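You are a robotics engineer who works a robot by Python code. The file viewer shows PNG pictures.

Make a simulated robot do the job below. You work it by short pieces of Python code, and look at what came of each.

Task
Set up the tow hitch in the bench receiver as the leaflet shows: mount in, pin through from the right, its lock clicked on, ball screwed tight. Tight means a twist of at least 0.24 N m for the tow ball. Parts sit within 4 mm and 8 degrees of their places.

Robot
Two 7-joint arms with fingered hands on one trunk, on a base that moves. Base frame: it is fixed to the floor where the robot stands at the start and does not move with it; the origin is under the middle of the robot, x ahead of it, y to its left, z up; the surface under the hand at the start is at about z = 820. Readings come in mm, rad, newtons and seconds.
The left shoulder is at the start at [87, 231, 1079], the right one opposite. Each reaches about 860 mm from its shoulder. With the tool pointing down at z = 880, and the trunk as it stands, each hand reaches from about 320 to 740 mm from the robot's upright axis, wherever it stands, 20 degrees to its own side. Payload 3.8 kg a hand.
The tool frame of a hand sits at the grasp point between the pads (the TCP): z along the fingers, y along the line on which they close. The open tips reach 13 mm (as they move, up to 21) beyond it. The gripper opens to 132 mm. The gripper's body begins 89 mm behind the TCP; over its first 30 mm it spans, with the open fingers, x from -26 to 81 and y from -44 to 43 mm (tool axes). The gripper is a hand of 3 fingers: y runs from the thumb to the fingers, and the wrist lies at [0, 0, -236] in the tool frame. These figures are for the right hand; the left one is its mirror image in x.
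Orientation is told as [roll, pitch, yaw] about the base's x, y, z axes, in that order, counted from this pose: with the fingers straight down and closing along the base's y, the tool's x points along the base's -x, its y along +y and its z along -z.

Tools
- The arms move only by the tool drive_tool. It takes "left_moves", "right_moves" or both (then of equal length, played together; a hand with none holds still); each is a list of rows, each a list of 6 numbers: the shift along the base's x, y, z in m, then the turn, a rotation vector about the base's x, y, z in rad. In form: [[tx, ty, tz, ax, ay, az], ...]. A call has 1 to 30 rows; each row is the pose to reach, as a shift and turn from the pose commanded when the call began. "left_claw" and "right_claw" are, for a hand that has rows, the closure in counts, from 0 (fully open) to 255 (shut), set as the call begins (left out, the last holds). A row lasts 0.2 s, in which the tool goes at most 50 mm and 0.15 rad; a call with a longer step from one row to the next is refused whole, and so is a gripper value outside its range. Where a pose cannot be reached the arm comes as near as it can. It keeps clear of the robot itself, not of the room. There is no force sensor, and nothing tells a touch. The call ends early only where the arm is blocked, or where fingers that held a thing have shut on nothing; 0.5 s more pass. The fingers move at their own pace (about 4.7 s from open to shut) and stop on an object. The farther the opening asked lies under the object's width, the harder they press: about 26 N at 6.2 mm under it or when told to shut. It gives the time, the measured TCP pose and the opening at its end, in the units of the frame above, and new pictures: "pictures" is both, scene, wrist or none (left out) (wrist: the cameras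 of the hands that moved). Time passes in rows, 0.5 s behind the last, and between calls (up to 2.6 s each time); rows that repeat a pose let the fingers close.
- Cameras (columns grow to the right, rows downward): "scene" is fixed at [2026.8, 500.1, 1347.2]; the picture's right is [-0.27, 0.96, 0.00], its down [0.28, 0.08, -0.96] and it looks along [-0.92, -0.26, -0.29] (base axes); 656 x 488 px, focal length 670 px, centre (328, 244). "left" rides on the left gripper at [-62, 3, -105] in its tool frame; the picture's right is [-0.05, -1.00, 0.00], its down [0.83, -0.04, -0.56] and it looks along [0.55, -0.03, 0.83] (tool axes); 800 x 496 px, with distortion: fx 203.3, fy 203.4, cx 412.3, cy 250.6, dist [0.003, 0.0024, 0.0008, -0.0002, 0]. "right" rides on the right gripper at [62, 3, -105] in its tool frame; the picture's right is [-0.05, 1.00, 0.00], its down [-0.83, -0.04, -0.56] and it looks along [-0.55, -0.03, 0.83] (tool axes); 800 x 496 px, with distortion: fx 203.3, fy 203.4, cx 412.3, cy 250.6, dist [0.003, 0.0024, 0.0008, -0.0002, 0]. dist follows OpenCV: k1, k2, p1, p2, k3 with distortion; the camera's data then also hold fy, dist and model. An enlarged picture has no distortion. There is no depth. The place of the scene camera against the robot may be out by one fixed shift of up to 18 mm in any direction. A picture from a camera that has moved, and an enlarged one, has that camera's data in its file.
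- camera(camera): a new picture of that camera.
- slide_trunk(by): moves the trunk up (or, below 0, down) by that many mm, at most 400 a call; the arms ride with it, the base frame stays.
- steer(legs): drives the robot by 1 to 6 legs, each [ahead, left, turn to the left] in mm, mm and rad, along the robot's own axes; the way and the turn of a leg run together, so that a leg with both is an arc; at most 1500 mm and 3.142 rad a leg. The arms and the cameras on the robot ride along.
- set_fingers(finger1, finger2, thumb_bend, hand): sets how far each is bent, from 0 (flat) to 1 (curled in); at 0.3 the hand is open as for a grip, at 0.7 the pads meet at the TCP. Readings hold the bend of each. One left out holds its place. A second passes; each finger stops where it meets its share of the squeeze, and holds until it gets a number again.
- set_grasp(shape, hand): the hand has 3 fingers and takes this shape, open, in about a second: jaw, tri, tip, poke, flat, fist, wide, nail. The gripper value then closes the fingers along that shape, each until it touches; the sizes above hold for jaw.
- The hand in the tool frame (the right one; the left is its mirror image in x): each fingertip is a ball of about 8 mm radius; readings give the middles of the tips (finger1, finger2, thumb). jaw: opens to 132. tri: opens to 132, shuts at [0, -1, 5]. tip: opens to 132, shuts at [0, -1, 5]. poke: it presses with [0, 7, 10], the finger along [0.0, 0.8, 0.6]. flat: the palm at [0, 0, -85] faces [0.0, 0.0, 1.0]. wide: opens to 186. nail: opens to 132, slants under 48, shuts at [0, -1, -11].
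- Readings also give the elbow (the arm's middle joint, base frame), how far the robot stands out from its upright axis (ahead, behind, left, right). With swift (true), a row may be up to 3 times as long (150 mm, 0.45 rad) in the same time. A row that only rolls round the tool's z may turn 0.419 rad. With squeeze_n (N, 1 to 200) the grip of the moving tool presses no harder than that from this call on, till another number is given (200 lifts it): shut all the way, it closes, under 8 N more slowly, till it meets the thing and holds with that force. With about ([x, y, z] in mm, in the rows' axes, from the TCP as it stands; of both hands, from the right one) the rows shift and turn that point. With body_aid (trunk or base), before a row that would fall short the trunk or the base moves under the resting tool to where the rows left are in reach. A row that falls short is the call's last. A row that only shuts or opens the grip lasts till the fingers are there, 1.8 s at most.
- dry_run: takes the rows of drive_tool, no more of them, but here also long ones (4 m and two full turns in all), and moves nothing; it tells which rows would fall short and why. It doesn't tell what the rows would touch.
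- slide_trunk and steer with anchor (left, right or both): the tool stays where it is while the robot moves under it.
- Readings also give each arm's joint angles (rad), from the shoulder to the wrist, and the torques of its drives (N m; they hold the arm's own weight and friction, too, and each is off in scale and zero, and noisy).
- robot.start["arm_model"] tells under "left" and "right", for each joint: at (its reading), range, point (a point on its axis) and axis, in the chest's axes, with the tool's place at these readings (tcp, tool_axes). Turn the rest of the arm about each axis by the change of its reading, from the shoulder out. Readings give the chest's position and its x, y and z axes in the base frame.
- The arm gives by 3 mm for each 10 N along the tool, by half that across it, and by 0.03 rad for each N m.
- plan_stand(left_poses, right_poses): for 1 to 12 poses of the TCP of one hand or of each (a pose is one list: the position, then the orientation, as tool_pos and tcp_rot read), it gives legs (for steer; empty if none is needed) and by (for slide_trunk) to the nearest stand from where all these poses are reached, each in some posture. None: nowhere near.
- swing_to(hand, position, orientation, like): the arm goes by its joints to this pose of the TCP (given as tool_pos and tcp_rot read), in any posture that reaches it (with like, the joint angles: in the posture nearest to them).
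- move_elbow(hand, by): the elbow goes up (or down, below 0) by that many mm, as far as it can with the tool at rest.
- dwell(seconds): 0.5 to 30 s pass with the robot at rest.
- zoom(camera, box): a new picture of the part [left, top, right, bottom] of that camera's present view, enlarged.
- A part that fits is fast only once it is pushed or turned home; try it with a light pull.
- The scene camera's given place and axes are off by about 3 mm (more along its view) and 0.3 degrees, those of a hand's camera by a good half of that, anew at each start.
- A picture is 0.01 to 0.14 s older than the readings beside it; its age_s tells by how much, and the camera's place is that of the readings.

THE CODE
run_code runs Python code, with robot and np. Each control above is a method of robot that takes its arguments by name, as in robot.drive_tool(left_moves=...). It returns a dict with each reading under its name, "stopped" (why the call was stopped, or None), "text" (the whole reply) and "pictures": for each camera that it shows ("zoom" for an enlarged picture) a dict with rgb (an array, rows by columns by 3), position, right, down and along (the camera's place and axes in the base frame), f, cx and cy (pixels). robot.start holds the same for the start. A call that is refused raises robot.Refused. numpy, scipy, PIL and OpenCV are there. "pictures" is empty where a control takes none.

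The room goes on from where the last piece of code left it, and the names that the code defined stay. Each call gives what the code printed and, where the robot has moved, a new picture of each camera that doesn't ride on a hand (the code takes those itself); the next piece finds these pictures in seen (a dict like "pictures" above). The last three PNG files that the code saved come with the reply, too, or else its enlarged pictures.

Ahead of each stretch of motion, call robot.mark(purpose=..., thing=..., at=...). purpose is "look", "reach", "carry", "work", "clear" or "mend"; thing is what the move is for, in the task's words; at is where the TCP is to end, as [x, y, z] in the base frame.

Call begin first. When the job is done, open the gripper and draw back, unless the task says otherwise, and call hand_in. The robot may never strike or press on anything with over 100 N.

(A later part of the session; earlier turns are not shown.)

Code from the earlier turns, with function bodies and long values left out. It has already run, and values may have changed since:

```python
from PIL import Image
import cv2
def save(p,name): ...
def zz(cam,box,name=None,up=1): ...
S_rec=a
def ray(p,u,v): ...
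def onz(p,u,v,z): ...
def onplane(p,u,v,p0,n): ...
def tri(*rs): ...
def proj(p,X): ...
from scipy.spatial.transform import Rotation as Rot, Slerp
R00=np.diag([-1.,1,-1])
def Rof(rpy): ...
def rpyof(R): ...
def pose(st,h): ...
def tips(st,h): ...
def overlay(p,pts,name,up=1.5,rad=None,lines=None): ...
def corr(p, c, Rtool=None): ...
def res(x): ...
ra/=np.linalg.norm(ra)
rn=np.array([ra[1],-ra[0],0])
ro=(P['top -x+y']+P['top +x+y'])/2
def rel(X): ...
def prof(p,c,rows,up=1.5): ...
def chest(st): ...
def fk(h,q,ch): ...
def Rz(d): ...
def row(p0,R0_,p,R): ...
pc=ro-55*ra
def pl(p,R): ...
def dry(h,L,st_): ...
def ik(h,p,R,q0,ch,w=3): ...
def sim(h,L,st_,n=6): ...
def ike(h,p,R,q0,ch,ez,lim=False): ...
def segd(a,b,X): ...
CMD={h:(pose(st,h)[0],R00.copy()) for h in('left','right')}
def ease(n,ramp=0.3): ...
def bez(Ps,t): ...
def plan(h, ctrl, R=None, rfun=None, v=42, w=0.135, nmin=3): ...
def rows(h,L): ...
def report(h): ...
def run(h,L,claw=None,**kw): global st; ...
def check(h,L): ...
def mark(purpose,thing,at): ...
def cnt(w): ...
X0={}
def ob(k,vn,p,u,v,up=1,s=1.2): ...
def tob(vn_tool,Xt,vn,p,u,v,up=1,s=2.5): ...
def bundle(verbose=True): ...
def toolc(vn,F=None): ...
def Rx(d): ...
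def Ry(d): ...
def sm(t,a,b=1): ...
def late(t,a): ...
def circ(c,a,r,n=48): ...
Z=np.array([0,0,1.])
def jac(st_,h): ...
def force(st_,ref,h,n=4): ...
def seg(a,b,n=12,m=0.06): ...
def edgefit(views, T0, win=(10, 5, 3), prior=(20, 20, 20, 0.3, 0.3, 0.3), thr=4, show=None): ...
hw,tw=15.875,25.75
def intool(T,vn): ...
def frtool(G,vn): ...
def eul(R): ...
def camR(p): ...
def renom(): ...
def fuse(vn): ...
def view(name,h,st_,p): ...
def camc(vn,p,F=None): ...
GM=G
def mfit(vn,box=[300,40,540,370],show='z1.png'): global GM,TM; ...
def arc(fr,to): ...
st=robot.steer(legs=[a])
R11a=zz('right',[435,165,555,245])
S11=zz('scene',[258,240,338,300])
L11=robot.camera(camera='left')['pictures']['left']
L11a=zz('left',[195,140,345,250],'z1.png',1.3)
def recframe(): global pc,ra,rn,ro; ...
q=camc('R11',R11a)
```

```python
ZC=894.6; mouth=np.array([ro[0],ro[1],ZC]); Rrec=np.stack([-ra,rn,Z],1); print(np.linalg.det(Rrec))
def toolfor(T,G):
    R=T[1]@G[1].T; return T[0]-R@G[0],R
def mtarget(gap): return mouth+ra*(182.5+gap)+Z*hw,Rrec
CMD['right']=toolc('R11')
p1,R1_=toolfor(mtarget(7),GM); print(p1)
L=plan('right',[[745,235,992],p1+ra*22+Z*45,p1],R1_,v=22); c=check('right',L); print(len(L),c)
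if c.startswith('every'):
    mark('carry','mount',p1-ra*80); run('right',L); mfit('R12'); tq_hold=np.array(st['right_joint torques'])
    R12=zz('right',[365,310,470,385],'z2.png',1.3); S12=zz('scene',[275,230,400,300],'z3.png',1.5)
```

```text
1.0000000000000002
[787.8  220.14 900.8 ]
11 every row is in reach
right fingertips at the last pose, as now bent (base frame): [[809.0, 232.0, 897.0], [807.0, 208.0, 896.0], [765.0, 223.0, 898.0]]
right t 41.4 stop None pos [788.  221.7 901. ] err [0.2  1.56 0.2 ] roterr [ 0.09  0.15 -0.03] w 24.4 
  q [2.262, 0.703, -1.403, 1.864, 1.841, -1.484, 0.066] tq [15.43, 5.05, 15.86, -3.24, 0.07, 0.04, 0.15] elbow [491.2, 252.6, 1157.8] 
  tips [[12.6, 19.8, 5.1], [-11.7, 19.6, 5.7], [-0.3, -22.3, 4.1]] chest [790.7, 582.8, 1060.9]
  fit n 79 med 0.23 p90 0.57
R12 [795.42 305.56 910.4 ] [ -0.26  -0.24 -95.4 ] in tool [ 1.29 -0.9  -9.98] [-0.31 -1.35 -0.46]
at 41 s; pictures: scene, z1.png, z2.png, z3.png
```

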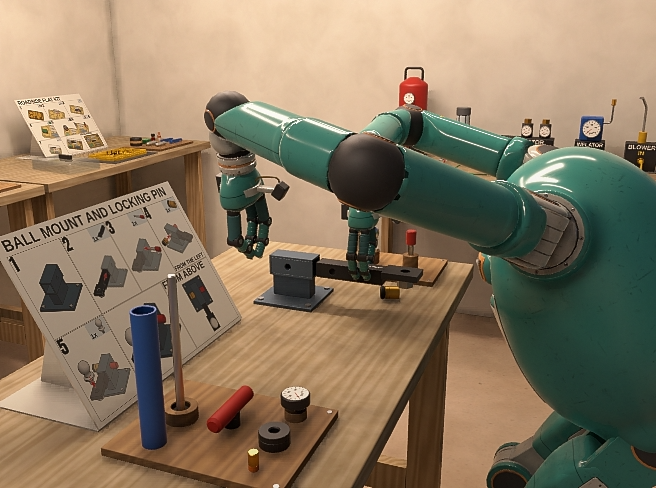

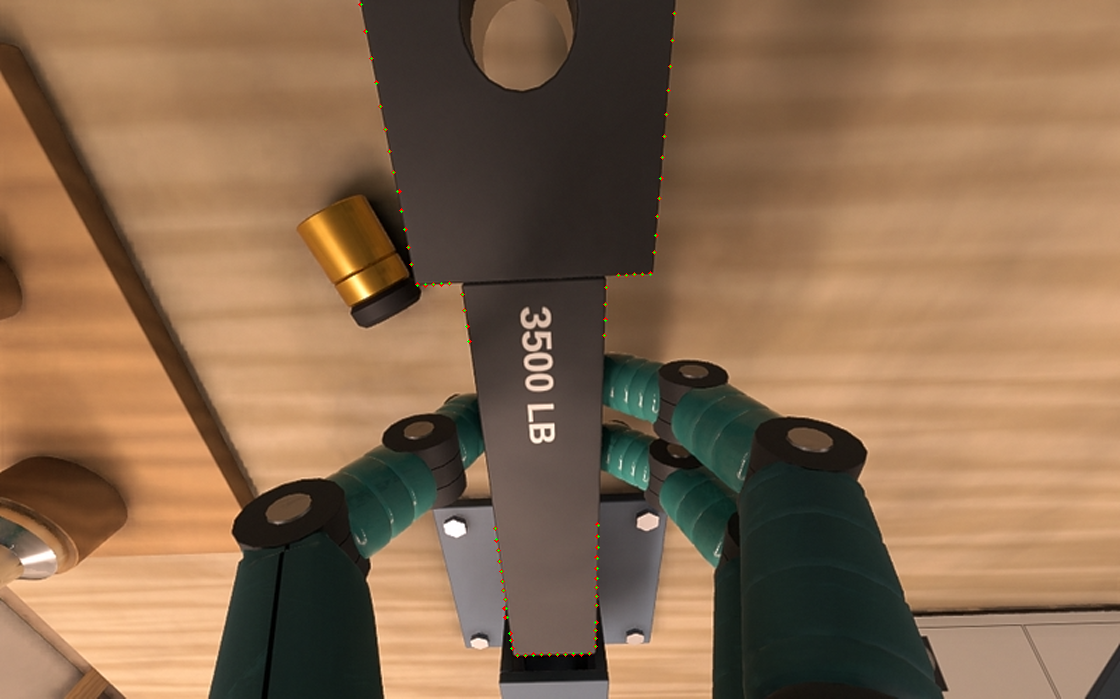

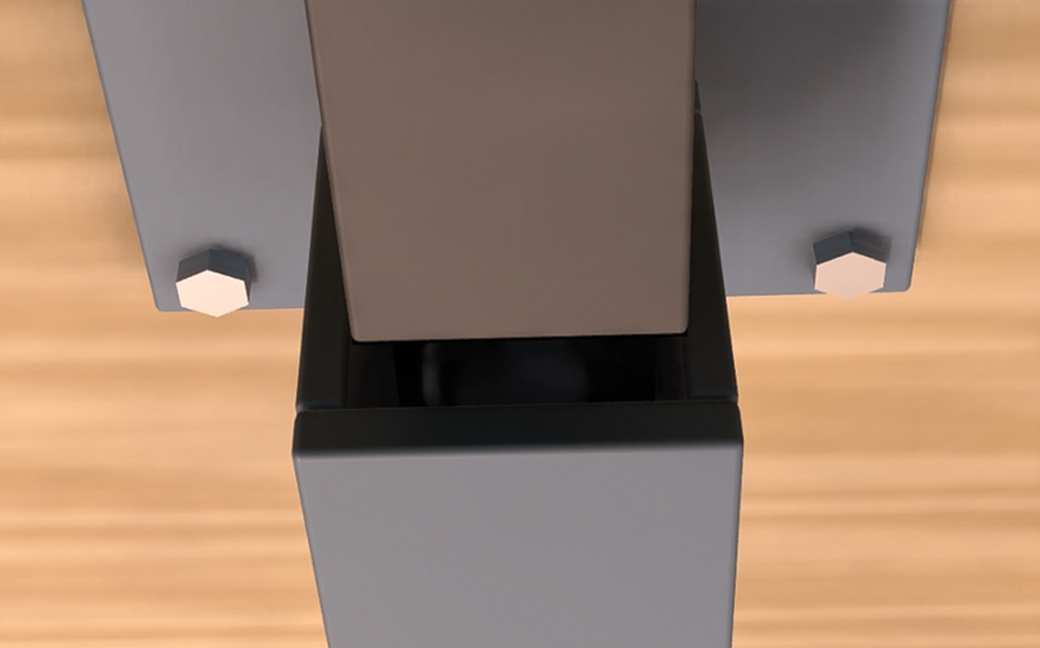

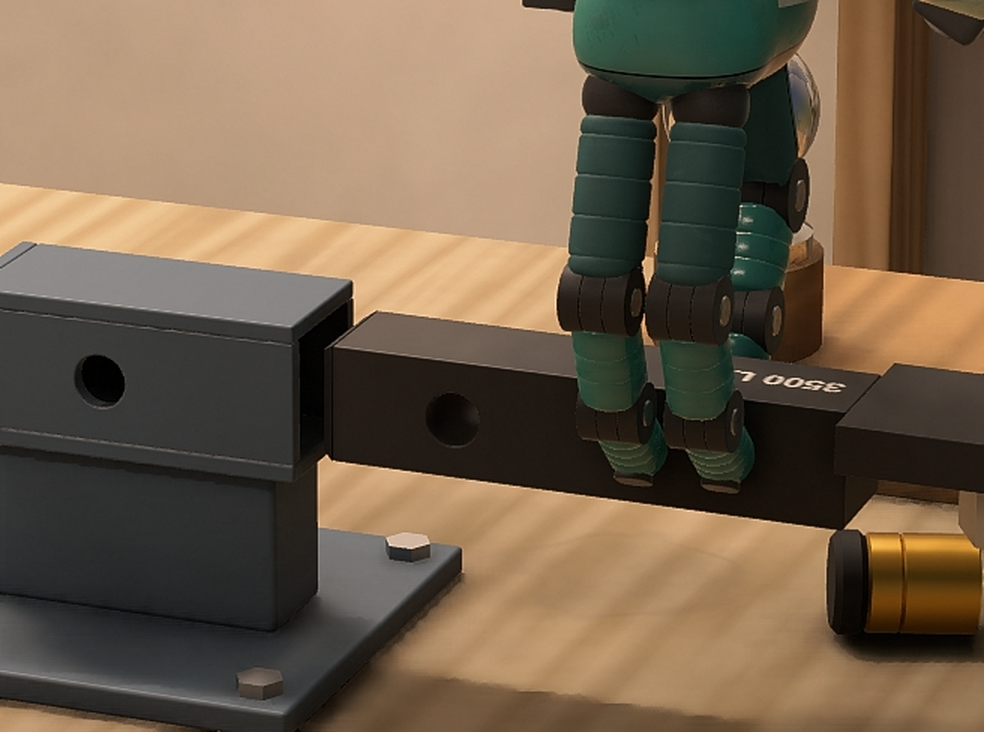

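```python
q=camc('R12',R12)
a=[rel(onz(q,u/1.3,v/1.3,z)) for u,v,z in((293,456,916.2),(744,444,916.2),(352,342,910.6),(688,332,910.6))]; print(np.array(a),'lateral',(a[2][1]+a[3][1]-a[0][1]-a[1][1])/2)
q=camc('S',S12)
for k,(u,v,off) in {'tip top':(333,346,hw),'tip bot':(333,459,hw),'rear bot':(843,529,hw),'hole':(453,419,hw),'rec top':(292,327,21.7),'rec bot':(294,483,21.7),'rec hole':(100,381.5,21.7),'tip far':(376,311,-hw),'rec far':(353,280,-21.7)}.items(): print(k,rel(onplane(q,u/1.5,v/1.5,ro+off*rn,rn)))
R12k=zz('right',[245,100,345,205],'z1.png')
```

```text
[[ -0.35 -21.34 916.2 ]
 [ -0.14  21.75 916.2 ]
 [  9.04 -15.22 910.6 ]
 [  9.27  16.82 910.6 ]] lateral 0.5960280273760361
tip top [  9.37  15.87 910.81]
tip bot [  9.2   15.87 879.83]
rear bot [147.27  15.87 878.97]
hole [ 42.55  15.87 895.03]
rec top [  0.38  21.7  916.7 ]
rec bot [  0.59  21.7  874.05]
rec hole [-54.29  21.7  895.17]
tip far [  8.75 -15.87 910.56]
rec far [ -0.1  -21.7  916.38]
at 41 s; pictures: z1.png
```

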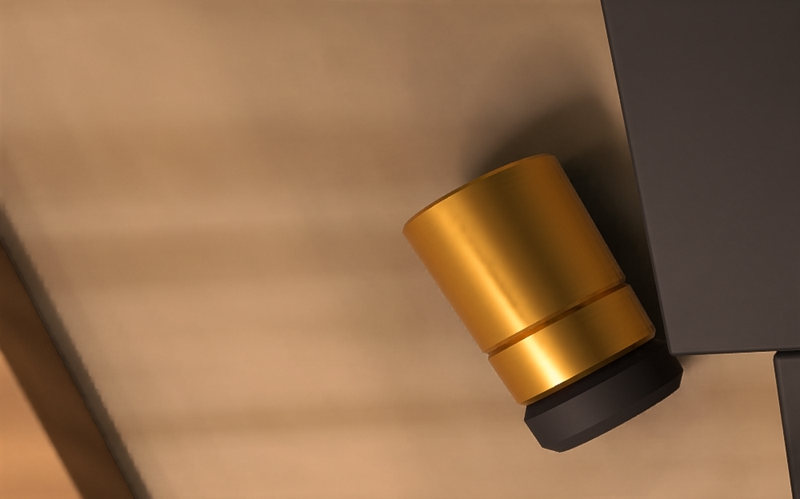

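```python
def fr(v): return np.array([v@ra,v@rn,v[2]])
pA=CMD['right'][0]-0.6*rn
mark('work','mount',pA-79*ra)
run('right',[(pA-ra*d,CMD['right'][1]) for d in(2,6,10,15,20)])
F=fr(force(st,tq_hold,'right')); print('F',F); mfit('R13')
if abs(F[0])<10 and abs((GM[0]+GM[1]@[83.5,0,0])[0]-1.3)<2 and not st['stopped']:
    run('right',plan('right',[pA-79*ra+0.3*Z],v=10)); F=fr(force(st,tq_hold,'right')); print('F',F); mfit('R14')
S14=zz('scene',[258,230,383,300],'z3.png',1.5)
```

```text
right t 42.9 stop None pos [786.1 202.4 901.1] err [0.73 2.12 0.3 ] roterr [ 0.1   0.27 -0.03] w 24.4 
  q [2.25, 0.7, -1.403, 1.798, 1.834, -1.499, 0.003] tq [16.03, 5.14, 15.97, -4.12, 0.02, -0.09, 0.14] elbow [489.7, 253.3, 1152.7] 
  tips [[12.6, 19.8, 5.1], [-11.7, 19.6, 5.7], [-0.3, -22.3, 4.1]] chest [790.7, 582.7, 1060.8]
F [ 1.4  -0.53 -0.67]
  fit n 77 med 0.24 p90 0.52
R13 [792.68 285.47 910.83] [ -0.26   0.41 -95.35] in tool [ 1.25 -0.88 -9.43] [-0.29 -0.75 -0.45]
right t 45.0 stop None pos [781.4 142.2 902.5] err [1.44 0.67 1.4 ] roterr [ 0.09  0.15 -0.03] w 24.9 
  q [2.236, 0.663, -1.419, 1.571, 1.824, -1.529, -0.188] tq [17.17, 4.5, 15.51, -3.26, 0.07, -0.08, 0.13] elbow [501.1, 245.7, 1146.2] 
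  tips [[12.6, 19.8, 5.1], [-11.7, 19.6, 5.7], [-0.3, -22.3, 4.1]] chest [790.7, 582.8, 1061.0]
F [-0.52 -0.33 -1.86]
  fit n 37 med 0.87 p90 2.34
R14 [787.94 226.29 909.17] [ -1.66 -13.68 -95.11] in tool [  3.73  -0.11 -26.15] [ -1.73 -14.8   -0.13]
at 45 s; pictures: scene, z1.png, z3.png
```

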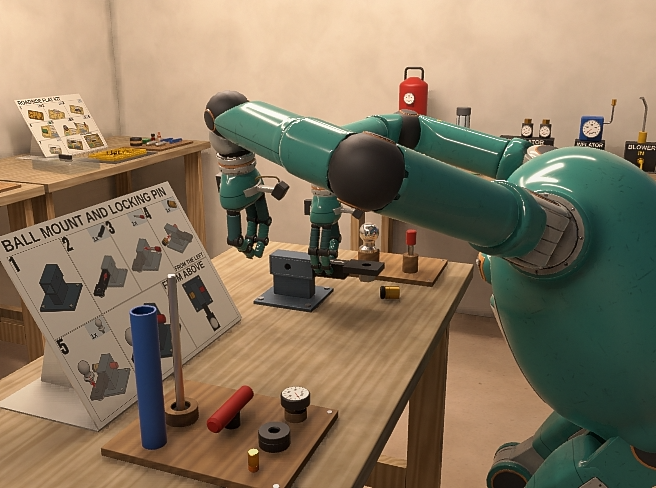

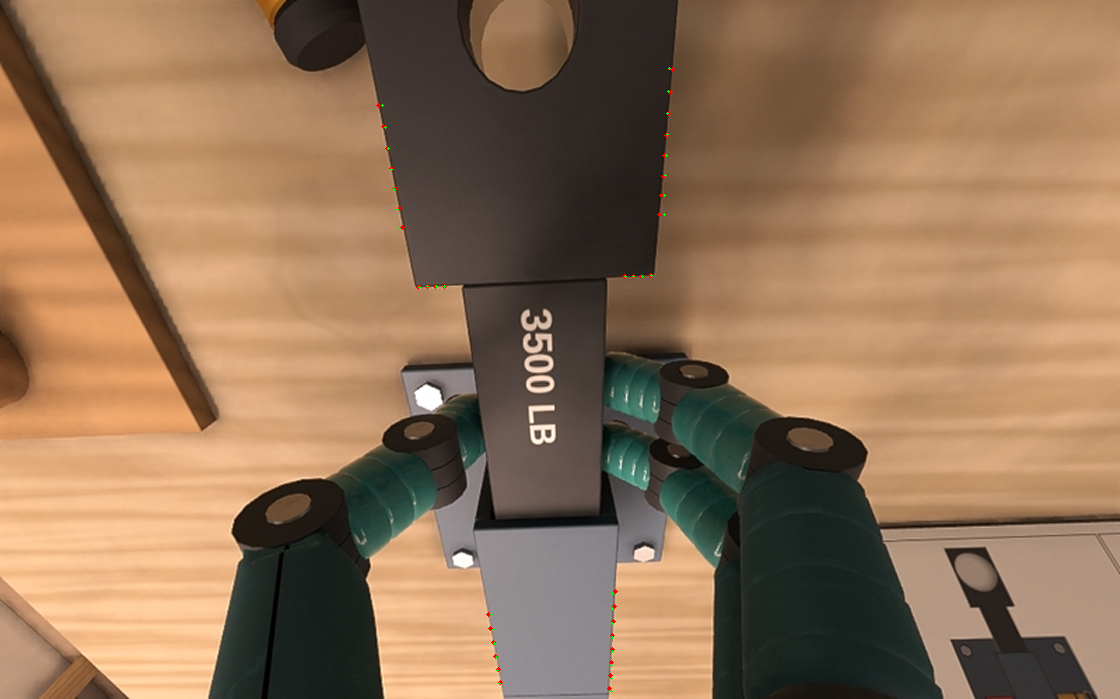

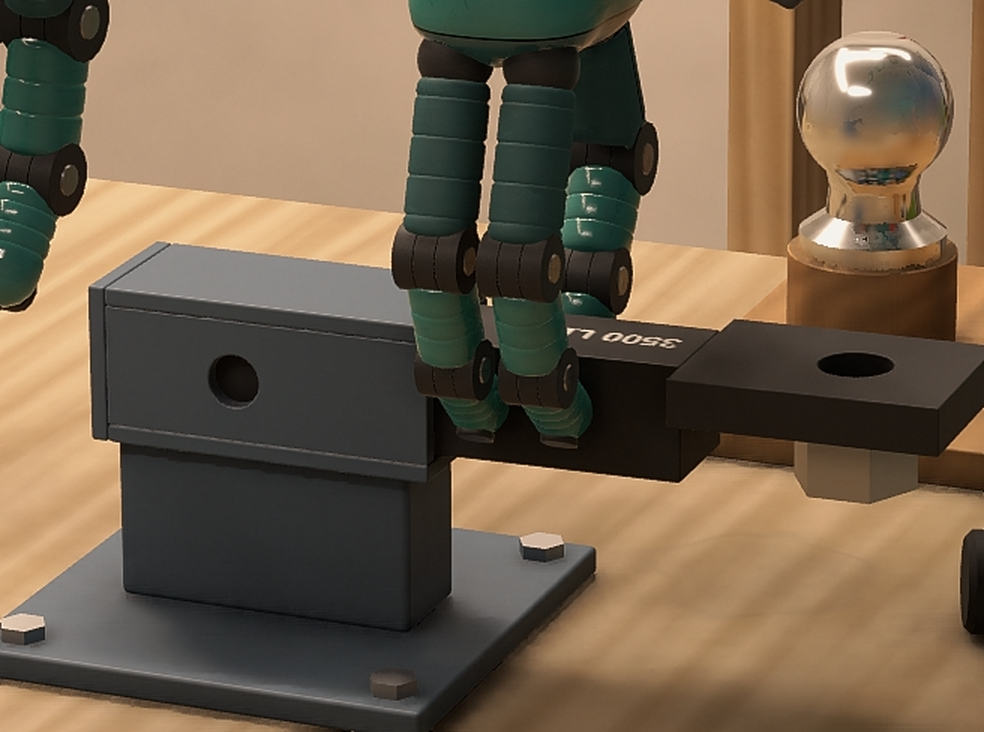

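```python
pB,RB=CMD['right']
mark('work','mount',pB)
run('right',[(pB-0.8*Z,RB)],claw=cnt(43))
run('right',plan('right',[pB+18*ra-2*Z],v=10)); tq_empty=np.array(st['right_joint torques'])
run('right',[CMD['right']],claw=255)
S15=zz('scene',[258,230,383,300],'z1.png',1.5)
run('right',[(pB+d*ra+z*Z,RB) for d,z in((17,-1),(13,-0.7),(8,-0.7),(4,-0.7),(1,-0.7),(-1,-0.7))])
print('F',fr(force(st,tq_empty,'right')))
S16=zz('scene',[258,230,383,300],'z2.png',1.5); zz('scene',[276,257,300,275],'z3.png',1.2)
```

```text
right t 46.1 stop None pos [781.  142.6 901.7] err [1.04 1.07 1.4 ] roterr [-0.15  0.12 -0.03] w 43.2 
  q [2.234, 0.665, -1.417, 1.573, 1.82, -1.527, -0.187] tq [12.47, 3.07, 9.29, -1.73, -0.04, -0.03, 0.2] elbow [499.9, 244.0, 1143.1] 
  tips [[11.9, 29.4, 4.5], [-12.4, 30.2, 5.5], [0.1, -31.4, 4.2]] chest [789.7, 583.5, 1060.4]
right t 47.1 stop None pos [781.4 160.9 898.9] err [-0.21  1.45 -0.2 ] roterr [-0.26  0.18 -0.03] w 43.5 
  q [2.232, 0.679, -1.412, 1.649, 1.819, -1.518, -0.126] tq [11.87, 3.82, 9.42, -2.02, -0.04, 0.0, 0.16] elbow [493.7, 246.6, 1145.6] 
  tips [[11.9, 29.4, 4.5], [-12.4, 30.2, 5.5], [0.1, -31.4, 4.2]] chest [789.7, 583.5, 1060.4]
right t 48.9 stop None pos [782.6 161.7 899.5] err [0.99 2.25 0.4 ] roterr [-0.15  0.12 -0.03] w 29.4 
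  q [2.231, 0.679, -1.412, 1.648, 1.819, -1.517, -0.127] tq [14.34, 3.82, 11.19, -2.57, 0.05, -0.31, 0.19] elbow [493.7, 246.6, 1145.6] 
  tips [[11.5, 20.0, 4.7], [-12.0, 19.9, 3.8], [-0.3, -21.9, 3.0]] chest [789.8, 583.3, 1060.3]
right t 50.4 stop None pos [779.3 141.8 899.5] err [-0.56  1.27 -0.9 ] roterr [ 0.01 -0.07 -0.04] w 29.1 
  q [2.232, 0.667, -1.428, 1.574, 1.824, -1.517, -0.19] tq [14.51, 4.93, 12.01, -3.55, -0.68, -0.04, 0.18] elbow [498.1, 247.3, 1148.5] 
  tips [[11.5, 20.0, 4.7], [-12.4, 19.5, 5.2], [-0.3, -21.9, 3.0]] chest [789.3, 583.1, 1061.0]
F [ 2.82 -1.26 -5.94]
at 50 s; pictures: scene, z1.png, z2.png, z3.png
```

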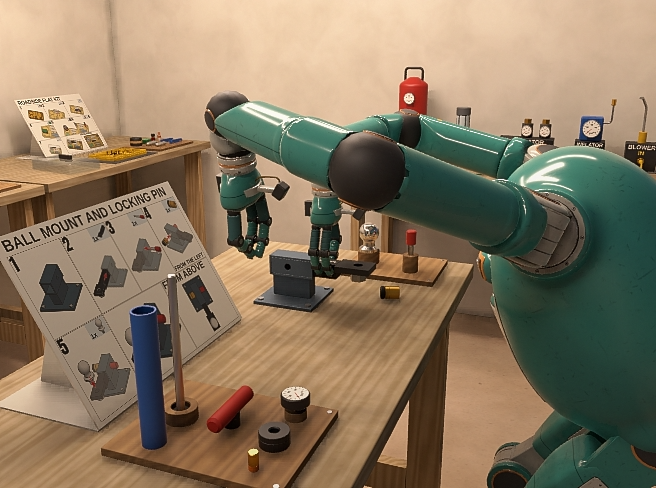

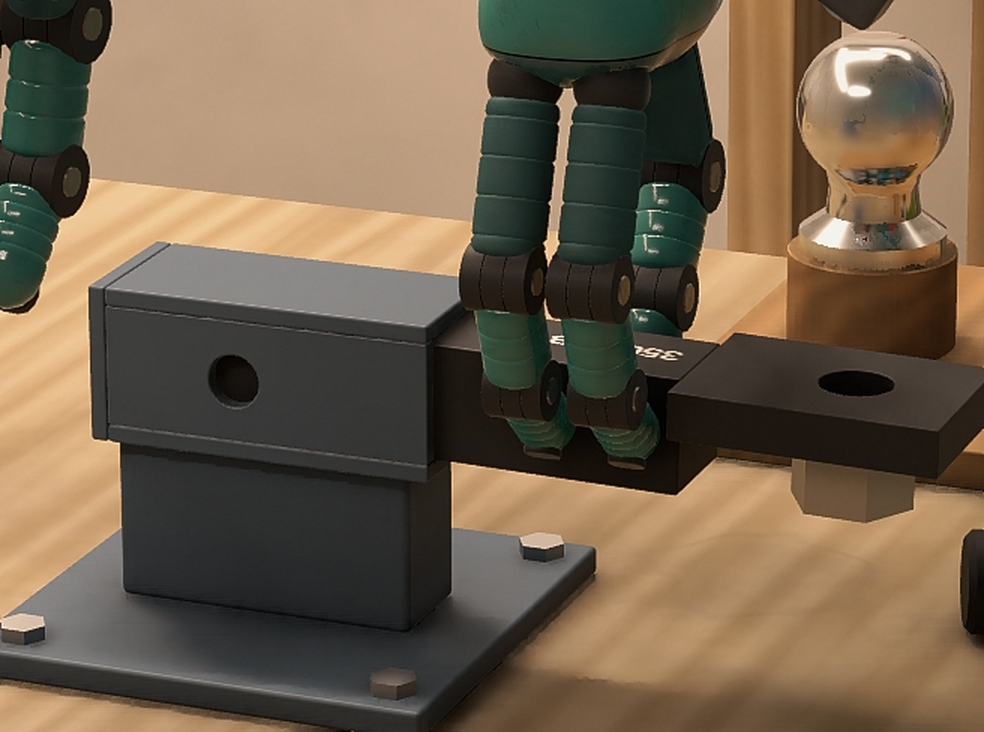

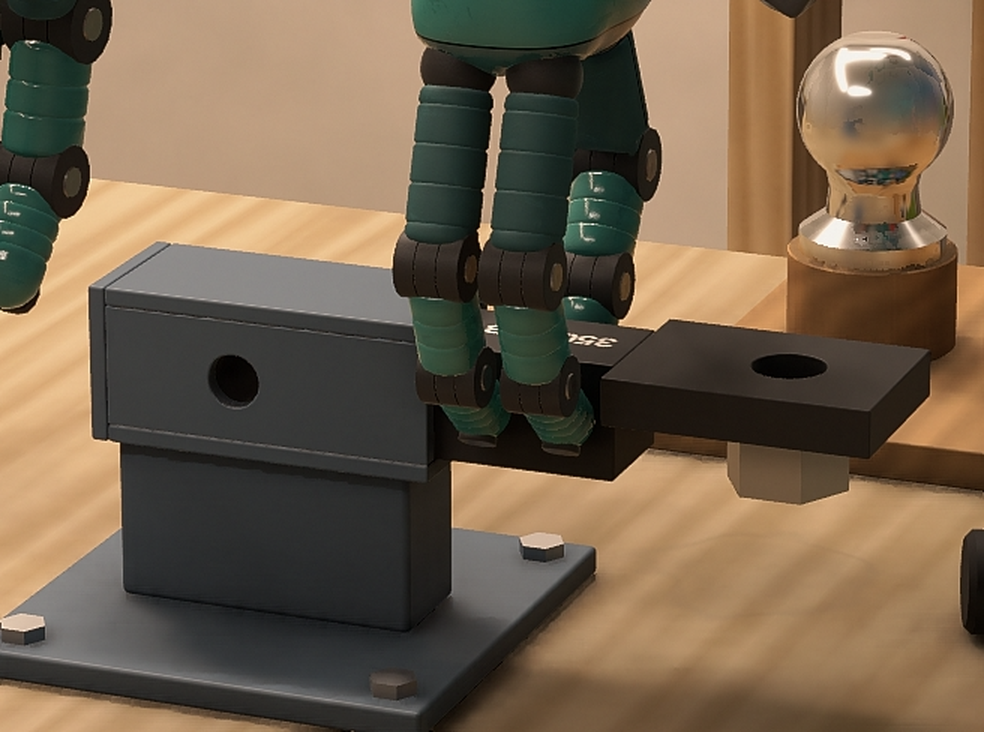

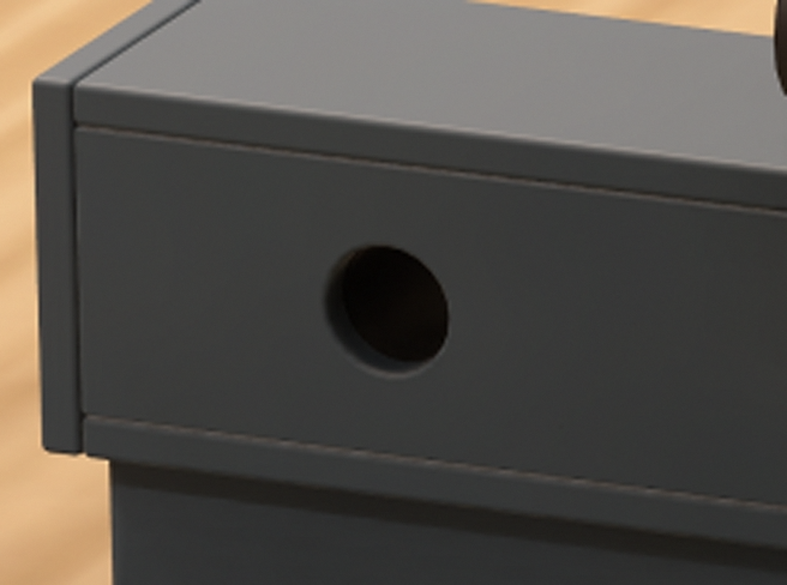

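```python
q=camc('S',S16)
for k,(u,v,off) in {'rear bot':(613,482,hw),'rec hole':(233.5,381.5,21.7),'tongue end':(871,411,tw),'step':(601,377,tw)}.items(): print(k,rel(onplane(q,u/1.5,v/1.5,ro+off*rn,rn)))
def bright(p,name,g=0.5,up=1.2):
    im=(255*(p['rgb']/255.)**g).astype(np.uint8); Image.fromarray(cv2.resize(im,None,fx=up,fy=up,interpolation=cv2.INTER_CUBIC)).save(name)
def avgz(cam,box,n=4):
    ps=[zz(cam,box) for i in range(n)]; p=dict(ps[0]); p['rgb']=np.mean([x['rgb'] for x in ps],0).astype(np.uint8); return p
bright(avgz('left',[250,198,286,226]),'z1.png'); bright(avgz('scene',[276,257,300,275]),'z2.png')
```

```text
rear bot [ 49.74  15.87 878.77]
rec hole [-54.42  21.7  895.15]
tongue end [122.01  25.75 910.34]
step [ 50.09  25.75 910.48]
at 50 s; pictures: z1.png, z2.png
```

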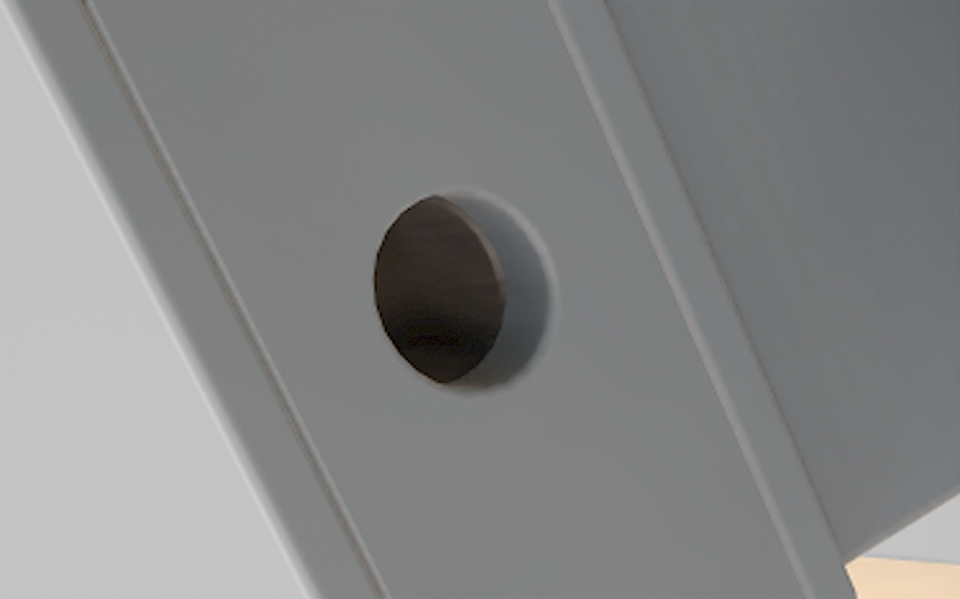

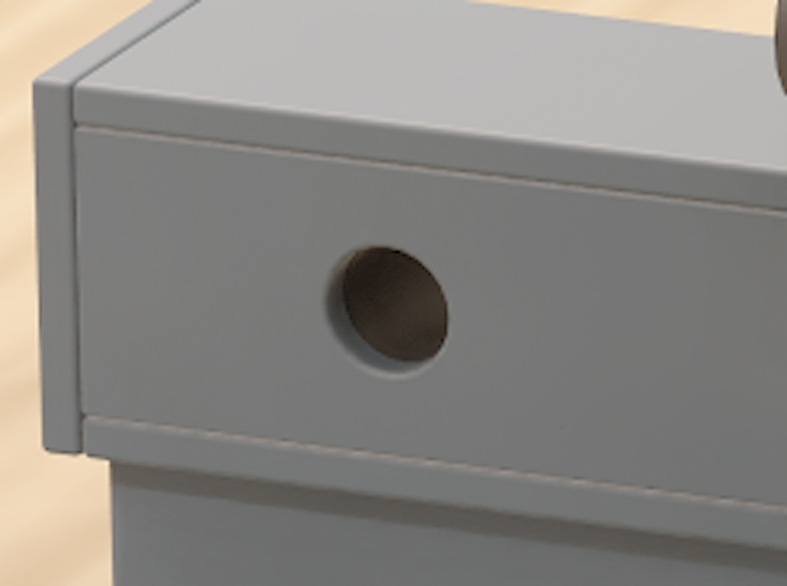

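```python
pB,RB=CMD['right']
mark('clear','mount',pB+60*Z)
run('right',[(pB-0.5*Z,RB)],claw=cnt(48))
RP=Rz(-95.2-45)@R00
gP=np.array([570.7,279.7,914.6])-2.1*RP[:,1]
L=plan('right',[pB+130*Z,gP+[40,-30,110],gP+45*Z],rfun=lambda t:Rot.from_rotvec(Rot.from_matrix(RP@RB.T).as_rotvec()*late(t,.2)).as_matrix()@RB,v=35); c=check('right',L); print(len(L),c,np.array([x[0] for x in L]))
if c.startswith('every'):
    mark('reach','pin',gP); run('right',L)
    R17=zz('right',[330,160,500,290]); view('R17','right',st,R17)
    c0=np.array([570.7,279.7,0]); overlay(camc('R17',R17),[],'z1.png',lines=[circ(c0+Z*928.8,Z,9.6),circ(c0+Z*896.8,Z,11.5)],up=1.3)
    S17=zz('scene',[258,230,383,300],'z2.png',1.5); bright(avgz('left',[250,198,286,226]),'z3.png')
```

```text
right t 52.0 stop None pos [779.1 141.1 900.8] err [-0.76  0.57  0.9 ] roterr [-0.09  0.11 -0.03] w 48.3 
  q [2.234, 0.663, -1.428, 1.569, 1.824, -1.518, -0.194] tq [12.5, 3.25, 9.33, -1.83, -0.05, -0.03, 0.17] elbow [500.8, 247.6, 1144.9] 
  tips [[12.0, 31.6, 6.1], [-12.0, 32.0, 5.0], [-0.3, -33.5, 3.9]] chest [789.2, 583.2, 1061.1]
12 every row is in reach
right fingertips at the last pose, as now bent (base frame): [[600.0, 266.0, 956.0], [581.0, 250.0, 956.0], [549.0, 308.0, 957.0]] [[ 779.58  140.72  908.98]
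 [ 775.85  143.14  932.21]
 [ 763.24  151.36  960.39]
 [ 742.46  164.94  982.26]
 [ 717.23  181.48  996.03]
 [ 690.12  199.33 1002.99]
 [ 662.46  217.66 1004.34]
 [ 635.01  235.97 1000.64]
 [ 609.47  253.2   992.2 ]
 [ 587.65  268.21  979.39]
 [ 573.88  277.98  966.03]
 [ 569.36  281.31  959.6 ]]
right t 54.9 stop None pos [568.9 283.4 960.2] err [-0.46  2.09  0.6 ] roterr [-0.03  0.12  0.05] w 48.4 
  q [2.314, 1.487, -1.363, 2.321, 2.026, -1.569, 0.564] tq [6.94, 0.57, 7.27, -3.46, 0.01, -0.02, 0.2] elbow [293.9, 402.1, 1185.9] 
  tips [[12.0, 31.6, 6.1], [-12.0, 32.0, 5.0], [-0.3, -33.5, 3.9]] chest [789.4, 583.2, 1059.5]
at 55 s; pictures: scene, z1.png, z2.png, z3.png
```

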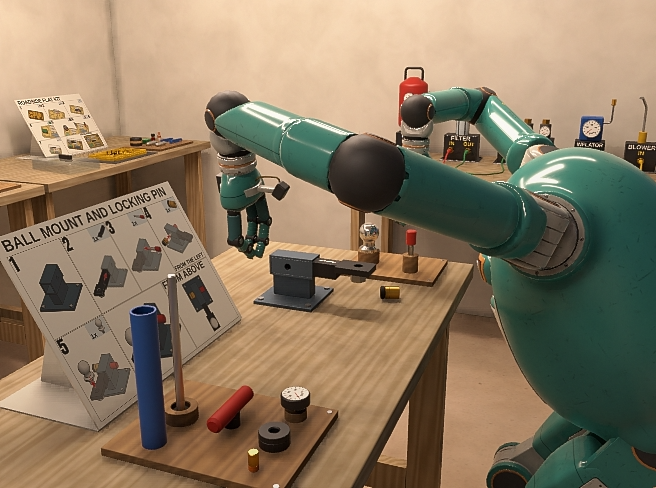

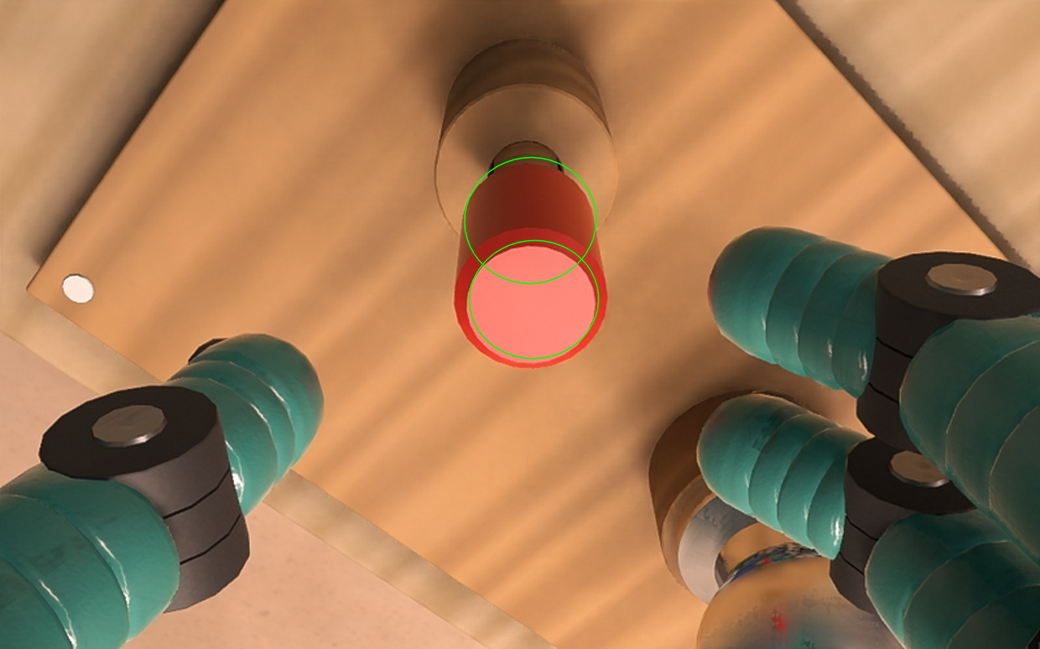

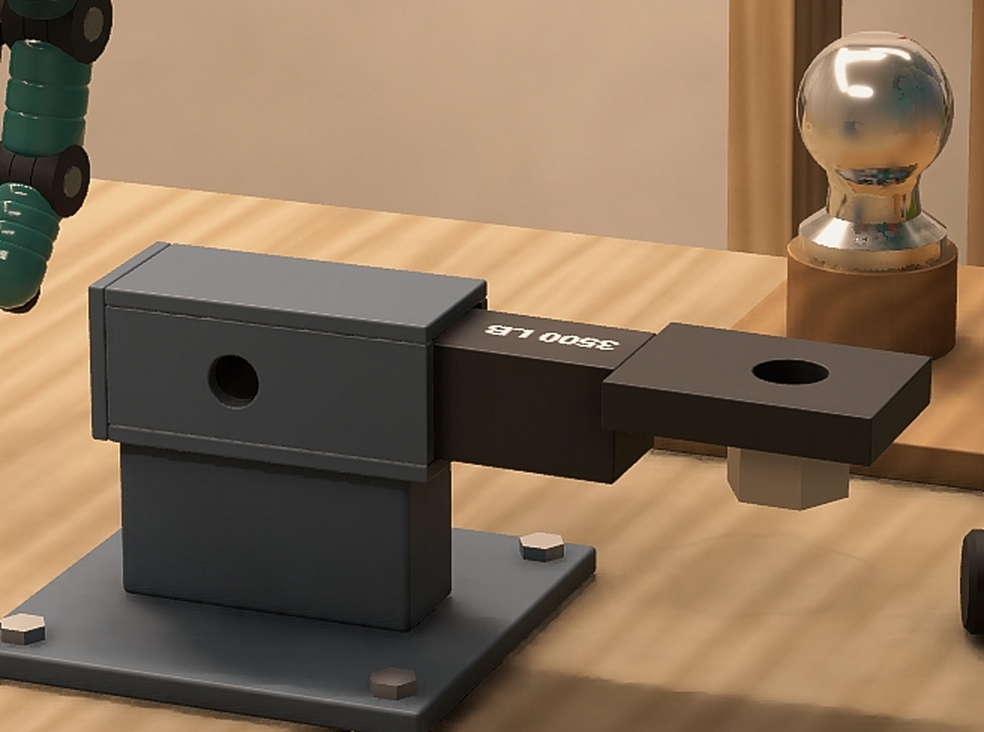

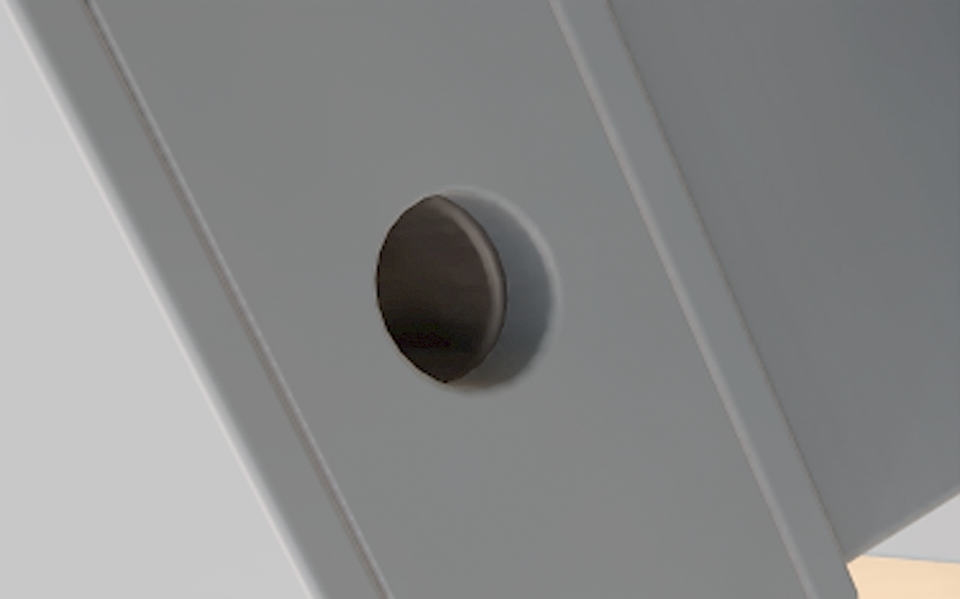

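```python
tp,tR=toolc('R17'); X=onz(camc('R17',R17),531/1.3,305/1.3,928.8); d=tR.T@(X-tp); print(X,d)
for k,(u,v) in {'f1':(769,287),'f2':(750,448),'th':(260,398)}.items(): print(k,tR.T@(onplane(camc('R17',R17),u/1.3,v/1.3,tp+tR[:,2]*4.8,tR[:,2])-tp))
sh=tR@np.array([d[0],d[1]-2.1,0]); sh[2]=914.8-tp[2]
gP=CMD['right'][0]+sh; print(sh)
mark('reach','pin',gP)
run('right',plan('right',[gP],v=15),claw=cnt(31))
R18=zz('right',[340,170,490,290],'z1.png'); view('R18','right',st,R18); print(st['right_bend'])
tp,tR=toolc('R18'); overlay(camc('R18',R18),[],'z1.png',lines=[circ(tp+tR@[0,2.1,tp[2]-928.8],Z,9.5)],up=1.3)
```

```text
[569.98 279.58 928.8 ] [-1.58  3.11 31.16]
f1 [11.82 31.54  4.8 ]
f2 [-11.19  31.13   4.8 ]
th [ -0.3  -31.99   4.8 ]
[ -0.57  -1.78 -45.16]
right t 56.3 stop None pos [569.  280.8 916.4] err [0.21 1.27 1.96] roterr [-0.03  0.12 -0.06] w 29.1 
  q [2.239, 1.477, -1.438, 2.37, 1.906, -1.473, 0.581] tq [7.02, 0.8, 7.52, -2.98, -0.02, -0.05, 0.16] elbow [295.9, 392.9, 1172.3] 
  tips [[11.9, 22.8, 6.1], [-12.6, 23.8, 5.9], [0.8, -24.7, 4.0]] chest [790.5, 582.7, 1059.7]
[0.61, 0.61, 0.61]
at 56 s; pictures: scene, z1.png
```

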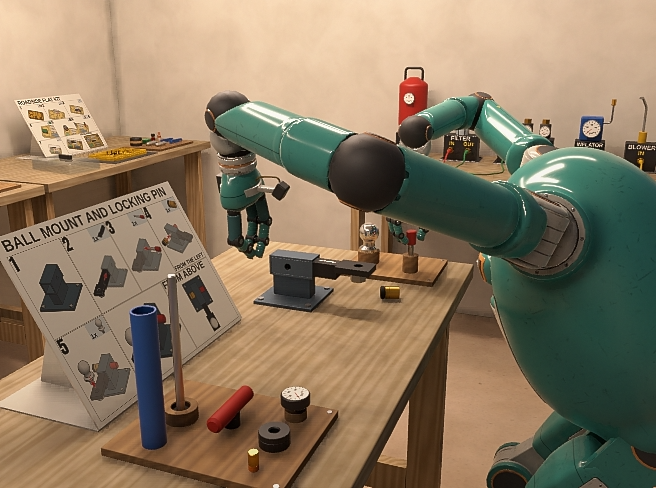

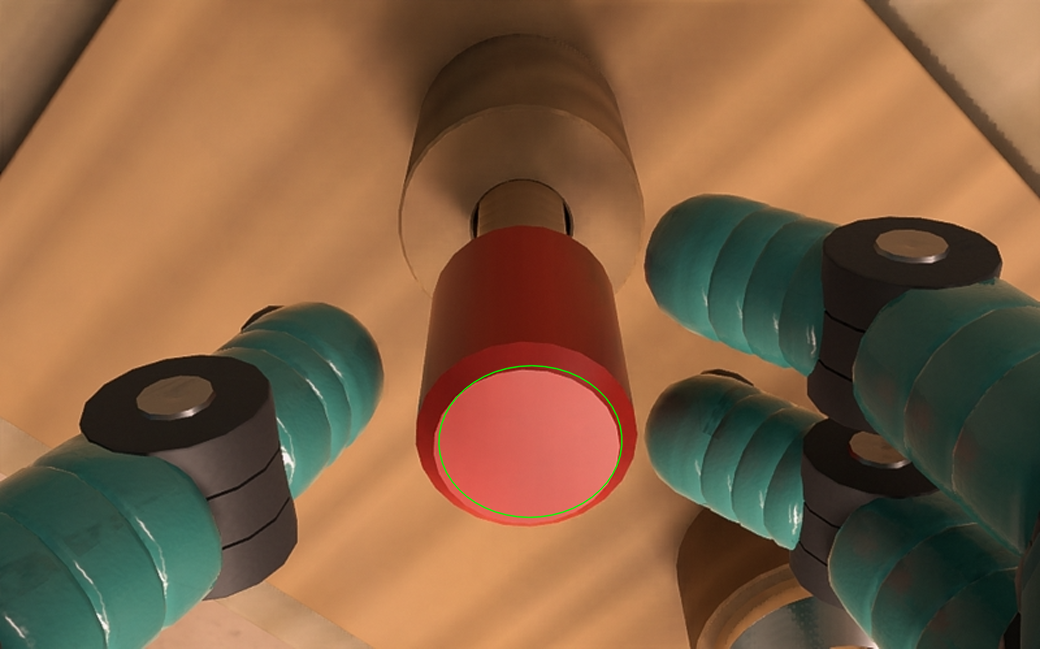

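```python
def fingers(h,a,b,c):
    global st
    st=robot.set_fingers(finger1=a,finger2=b,thumb_bend=c,hand=h); report(h); print(st[h+'_bend'],[ (k,st[k]) for k in st if k not in robot.start])
fingers('right',0.665,0.665,0.665)
R19=zz('right',[340,170,490,290]); view('R19','right',st,R19)
tp,tR=toolc('R19'); overlay(camc('R19',R19),[],'z1.png',lines=[circ(tp+tR@[0,2.1,tp[2]-928.8],Z,9.5)],up=1.3)
zz('scene',[385,215,445,275],'z2.png',1.3); print(st['text'][-400:])
```

```text
right t 57.5 stop None pos [568.9 280.6 916.2] err [0.11 1.07 1.76] roterr [-0.03  0.12 -0.06] w 18.7 
  q [2.238, 1.478, -1.438, 2.37, 1.906, -1.473, 0.581] tq [7.4, 0.82, 7.4, -2.75, -0.14, 0.05, 0.19] elbow [295.9, 392.9, 1172.3] 
  tips [[12.0, 14.9, 5.0], [-12.2, 13.8, 5.1], [0.1, -17.0, 4.0]] chest [790.5, 582.6, 1059.7]
[0.66, 0.66, 0.66] []
 -1.438, 2.37, 1.906, -1.473, 0.581]
right_joint torques: [7.4, 0.82, 7.4, -2.75, -0.14, 0.05, 0.19]
right_elbow: [295.9, 392.9, 1172.3]
trunk travel left (down, up): [-361.0, 121.0]
robot x, y, heading: [794.5, 626.8, -1.658]
stands out: [572.0, 280.0, 557.0, 547.0]
chest position: [790.5, 582.6, 1059.7]
chest axes: [[-0.0762, -0.8785, -0.4716], [0.9963, -0.0865, 0.0], [-0.0408, -0.4699, 0.8818]]
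at 58 s; pictures: scene, z1.png, z2.png
```

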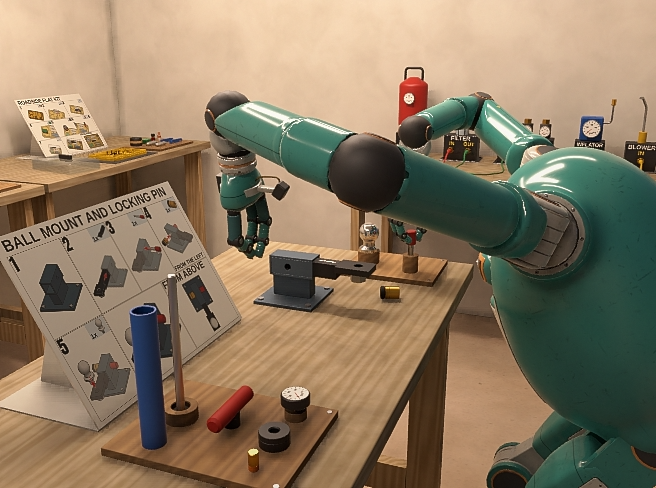

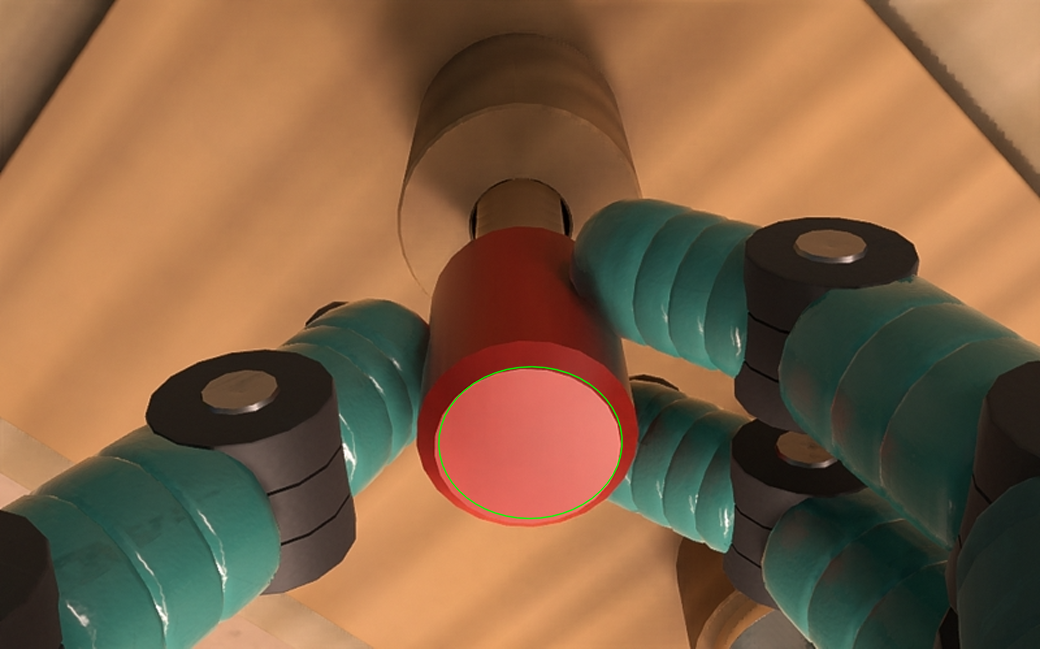

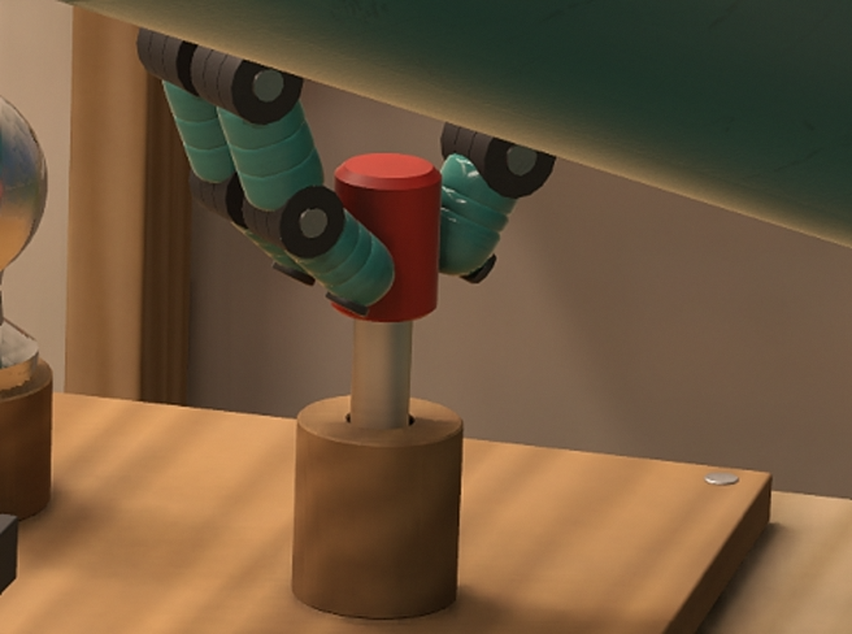

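```python
mark('carry','pin',gP+55*Z)
run('right',plan('right',[gP+28*Z],v=7))
R20=zz('right',[340,170,490,290]); view('R20','right',st,R20)
def redc(p):
    a=p['rgb'].astype(float); m=(a[...,0]>1.9*a[...,1])&(a[...,0]>1.9*a[...,2])&(a[...,1]<1.35*a[...,2]+8)&(a[...,0]>60); m[:290]=0
    ys,xs=np.nonzero(m); return np.percentile(xs,[1,99]),np.percentile(ys,99.5)
print(redc(R19),redc(R20))
tp,tR=toolc('R20'); overlay(camc('R20',R20),[],'z1.png',lines=[circ(tp+tR@[0,2.1,toolc('R19')[0][2]-928.8],Z,9.5)],up=1.3)
zz('scene',[385,215,445,275],'z2.png',1.3)
```

```text
right t 59.1 stop None pos [568.7 281.4 944.2] err [-0.09  1.87  1.76] roterr [-0.03  0.12 -0.06] w 18.3 
  q [2.285, 1.485, -1.395, 2.339, 1.981, -1.532, 0.564] tq [8.02, 0.93, 7.84, -3.08, 0.0, -0.02, 0.18] elbow [295.5, 398.0, 1181.1] 
  tips [[12.0, 14.9, 5.0], [-11.5, 15.9, 4.9], [0.1, -17.0, 4.0]] chest [790.5, 582.5, 1059.7]
(array([325., 486.]), np.float64(401.0)) (array([327., 488.]), np.float64(401.0))
at 59 s; pictures: scene, z1.png, z2.png
```

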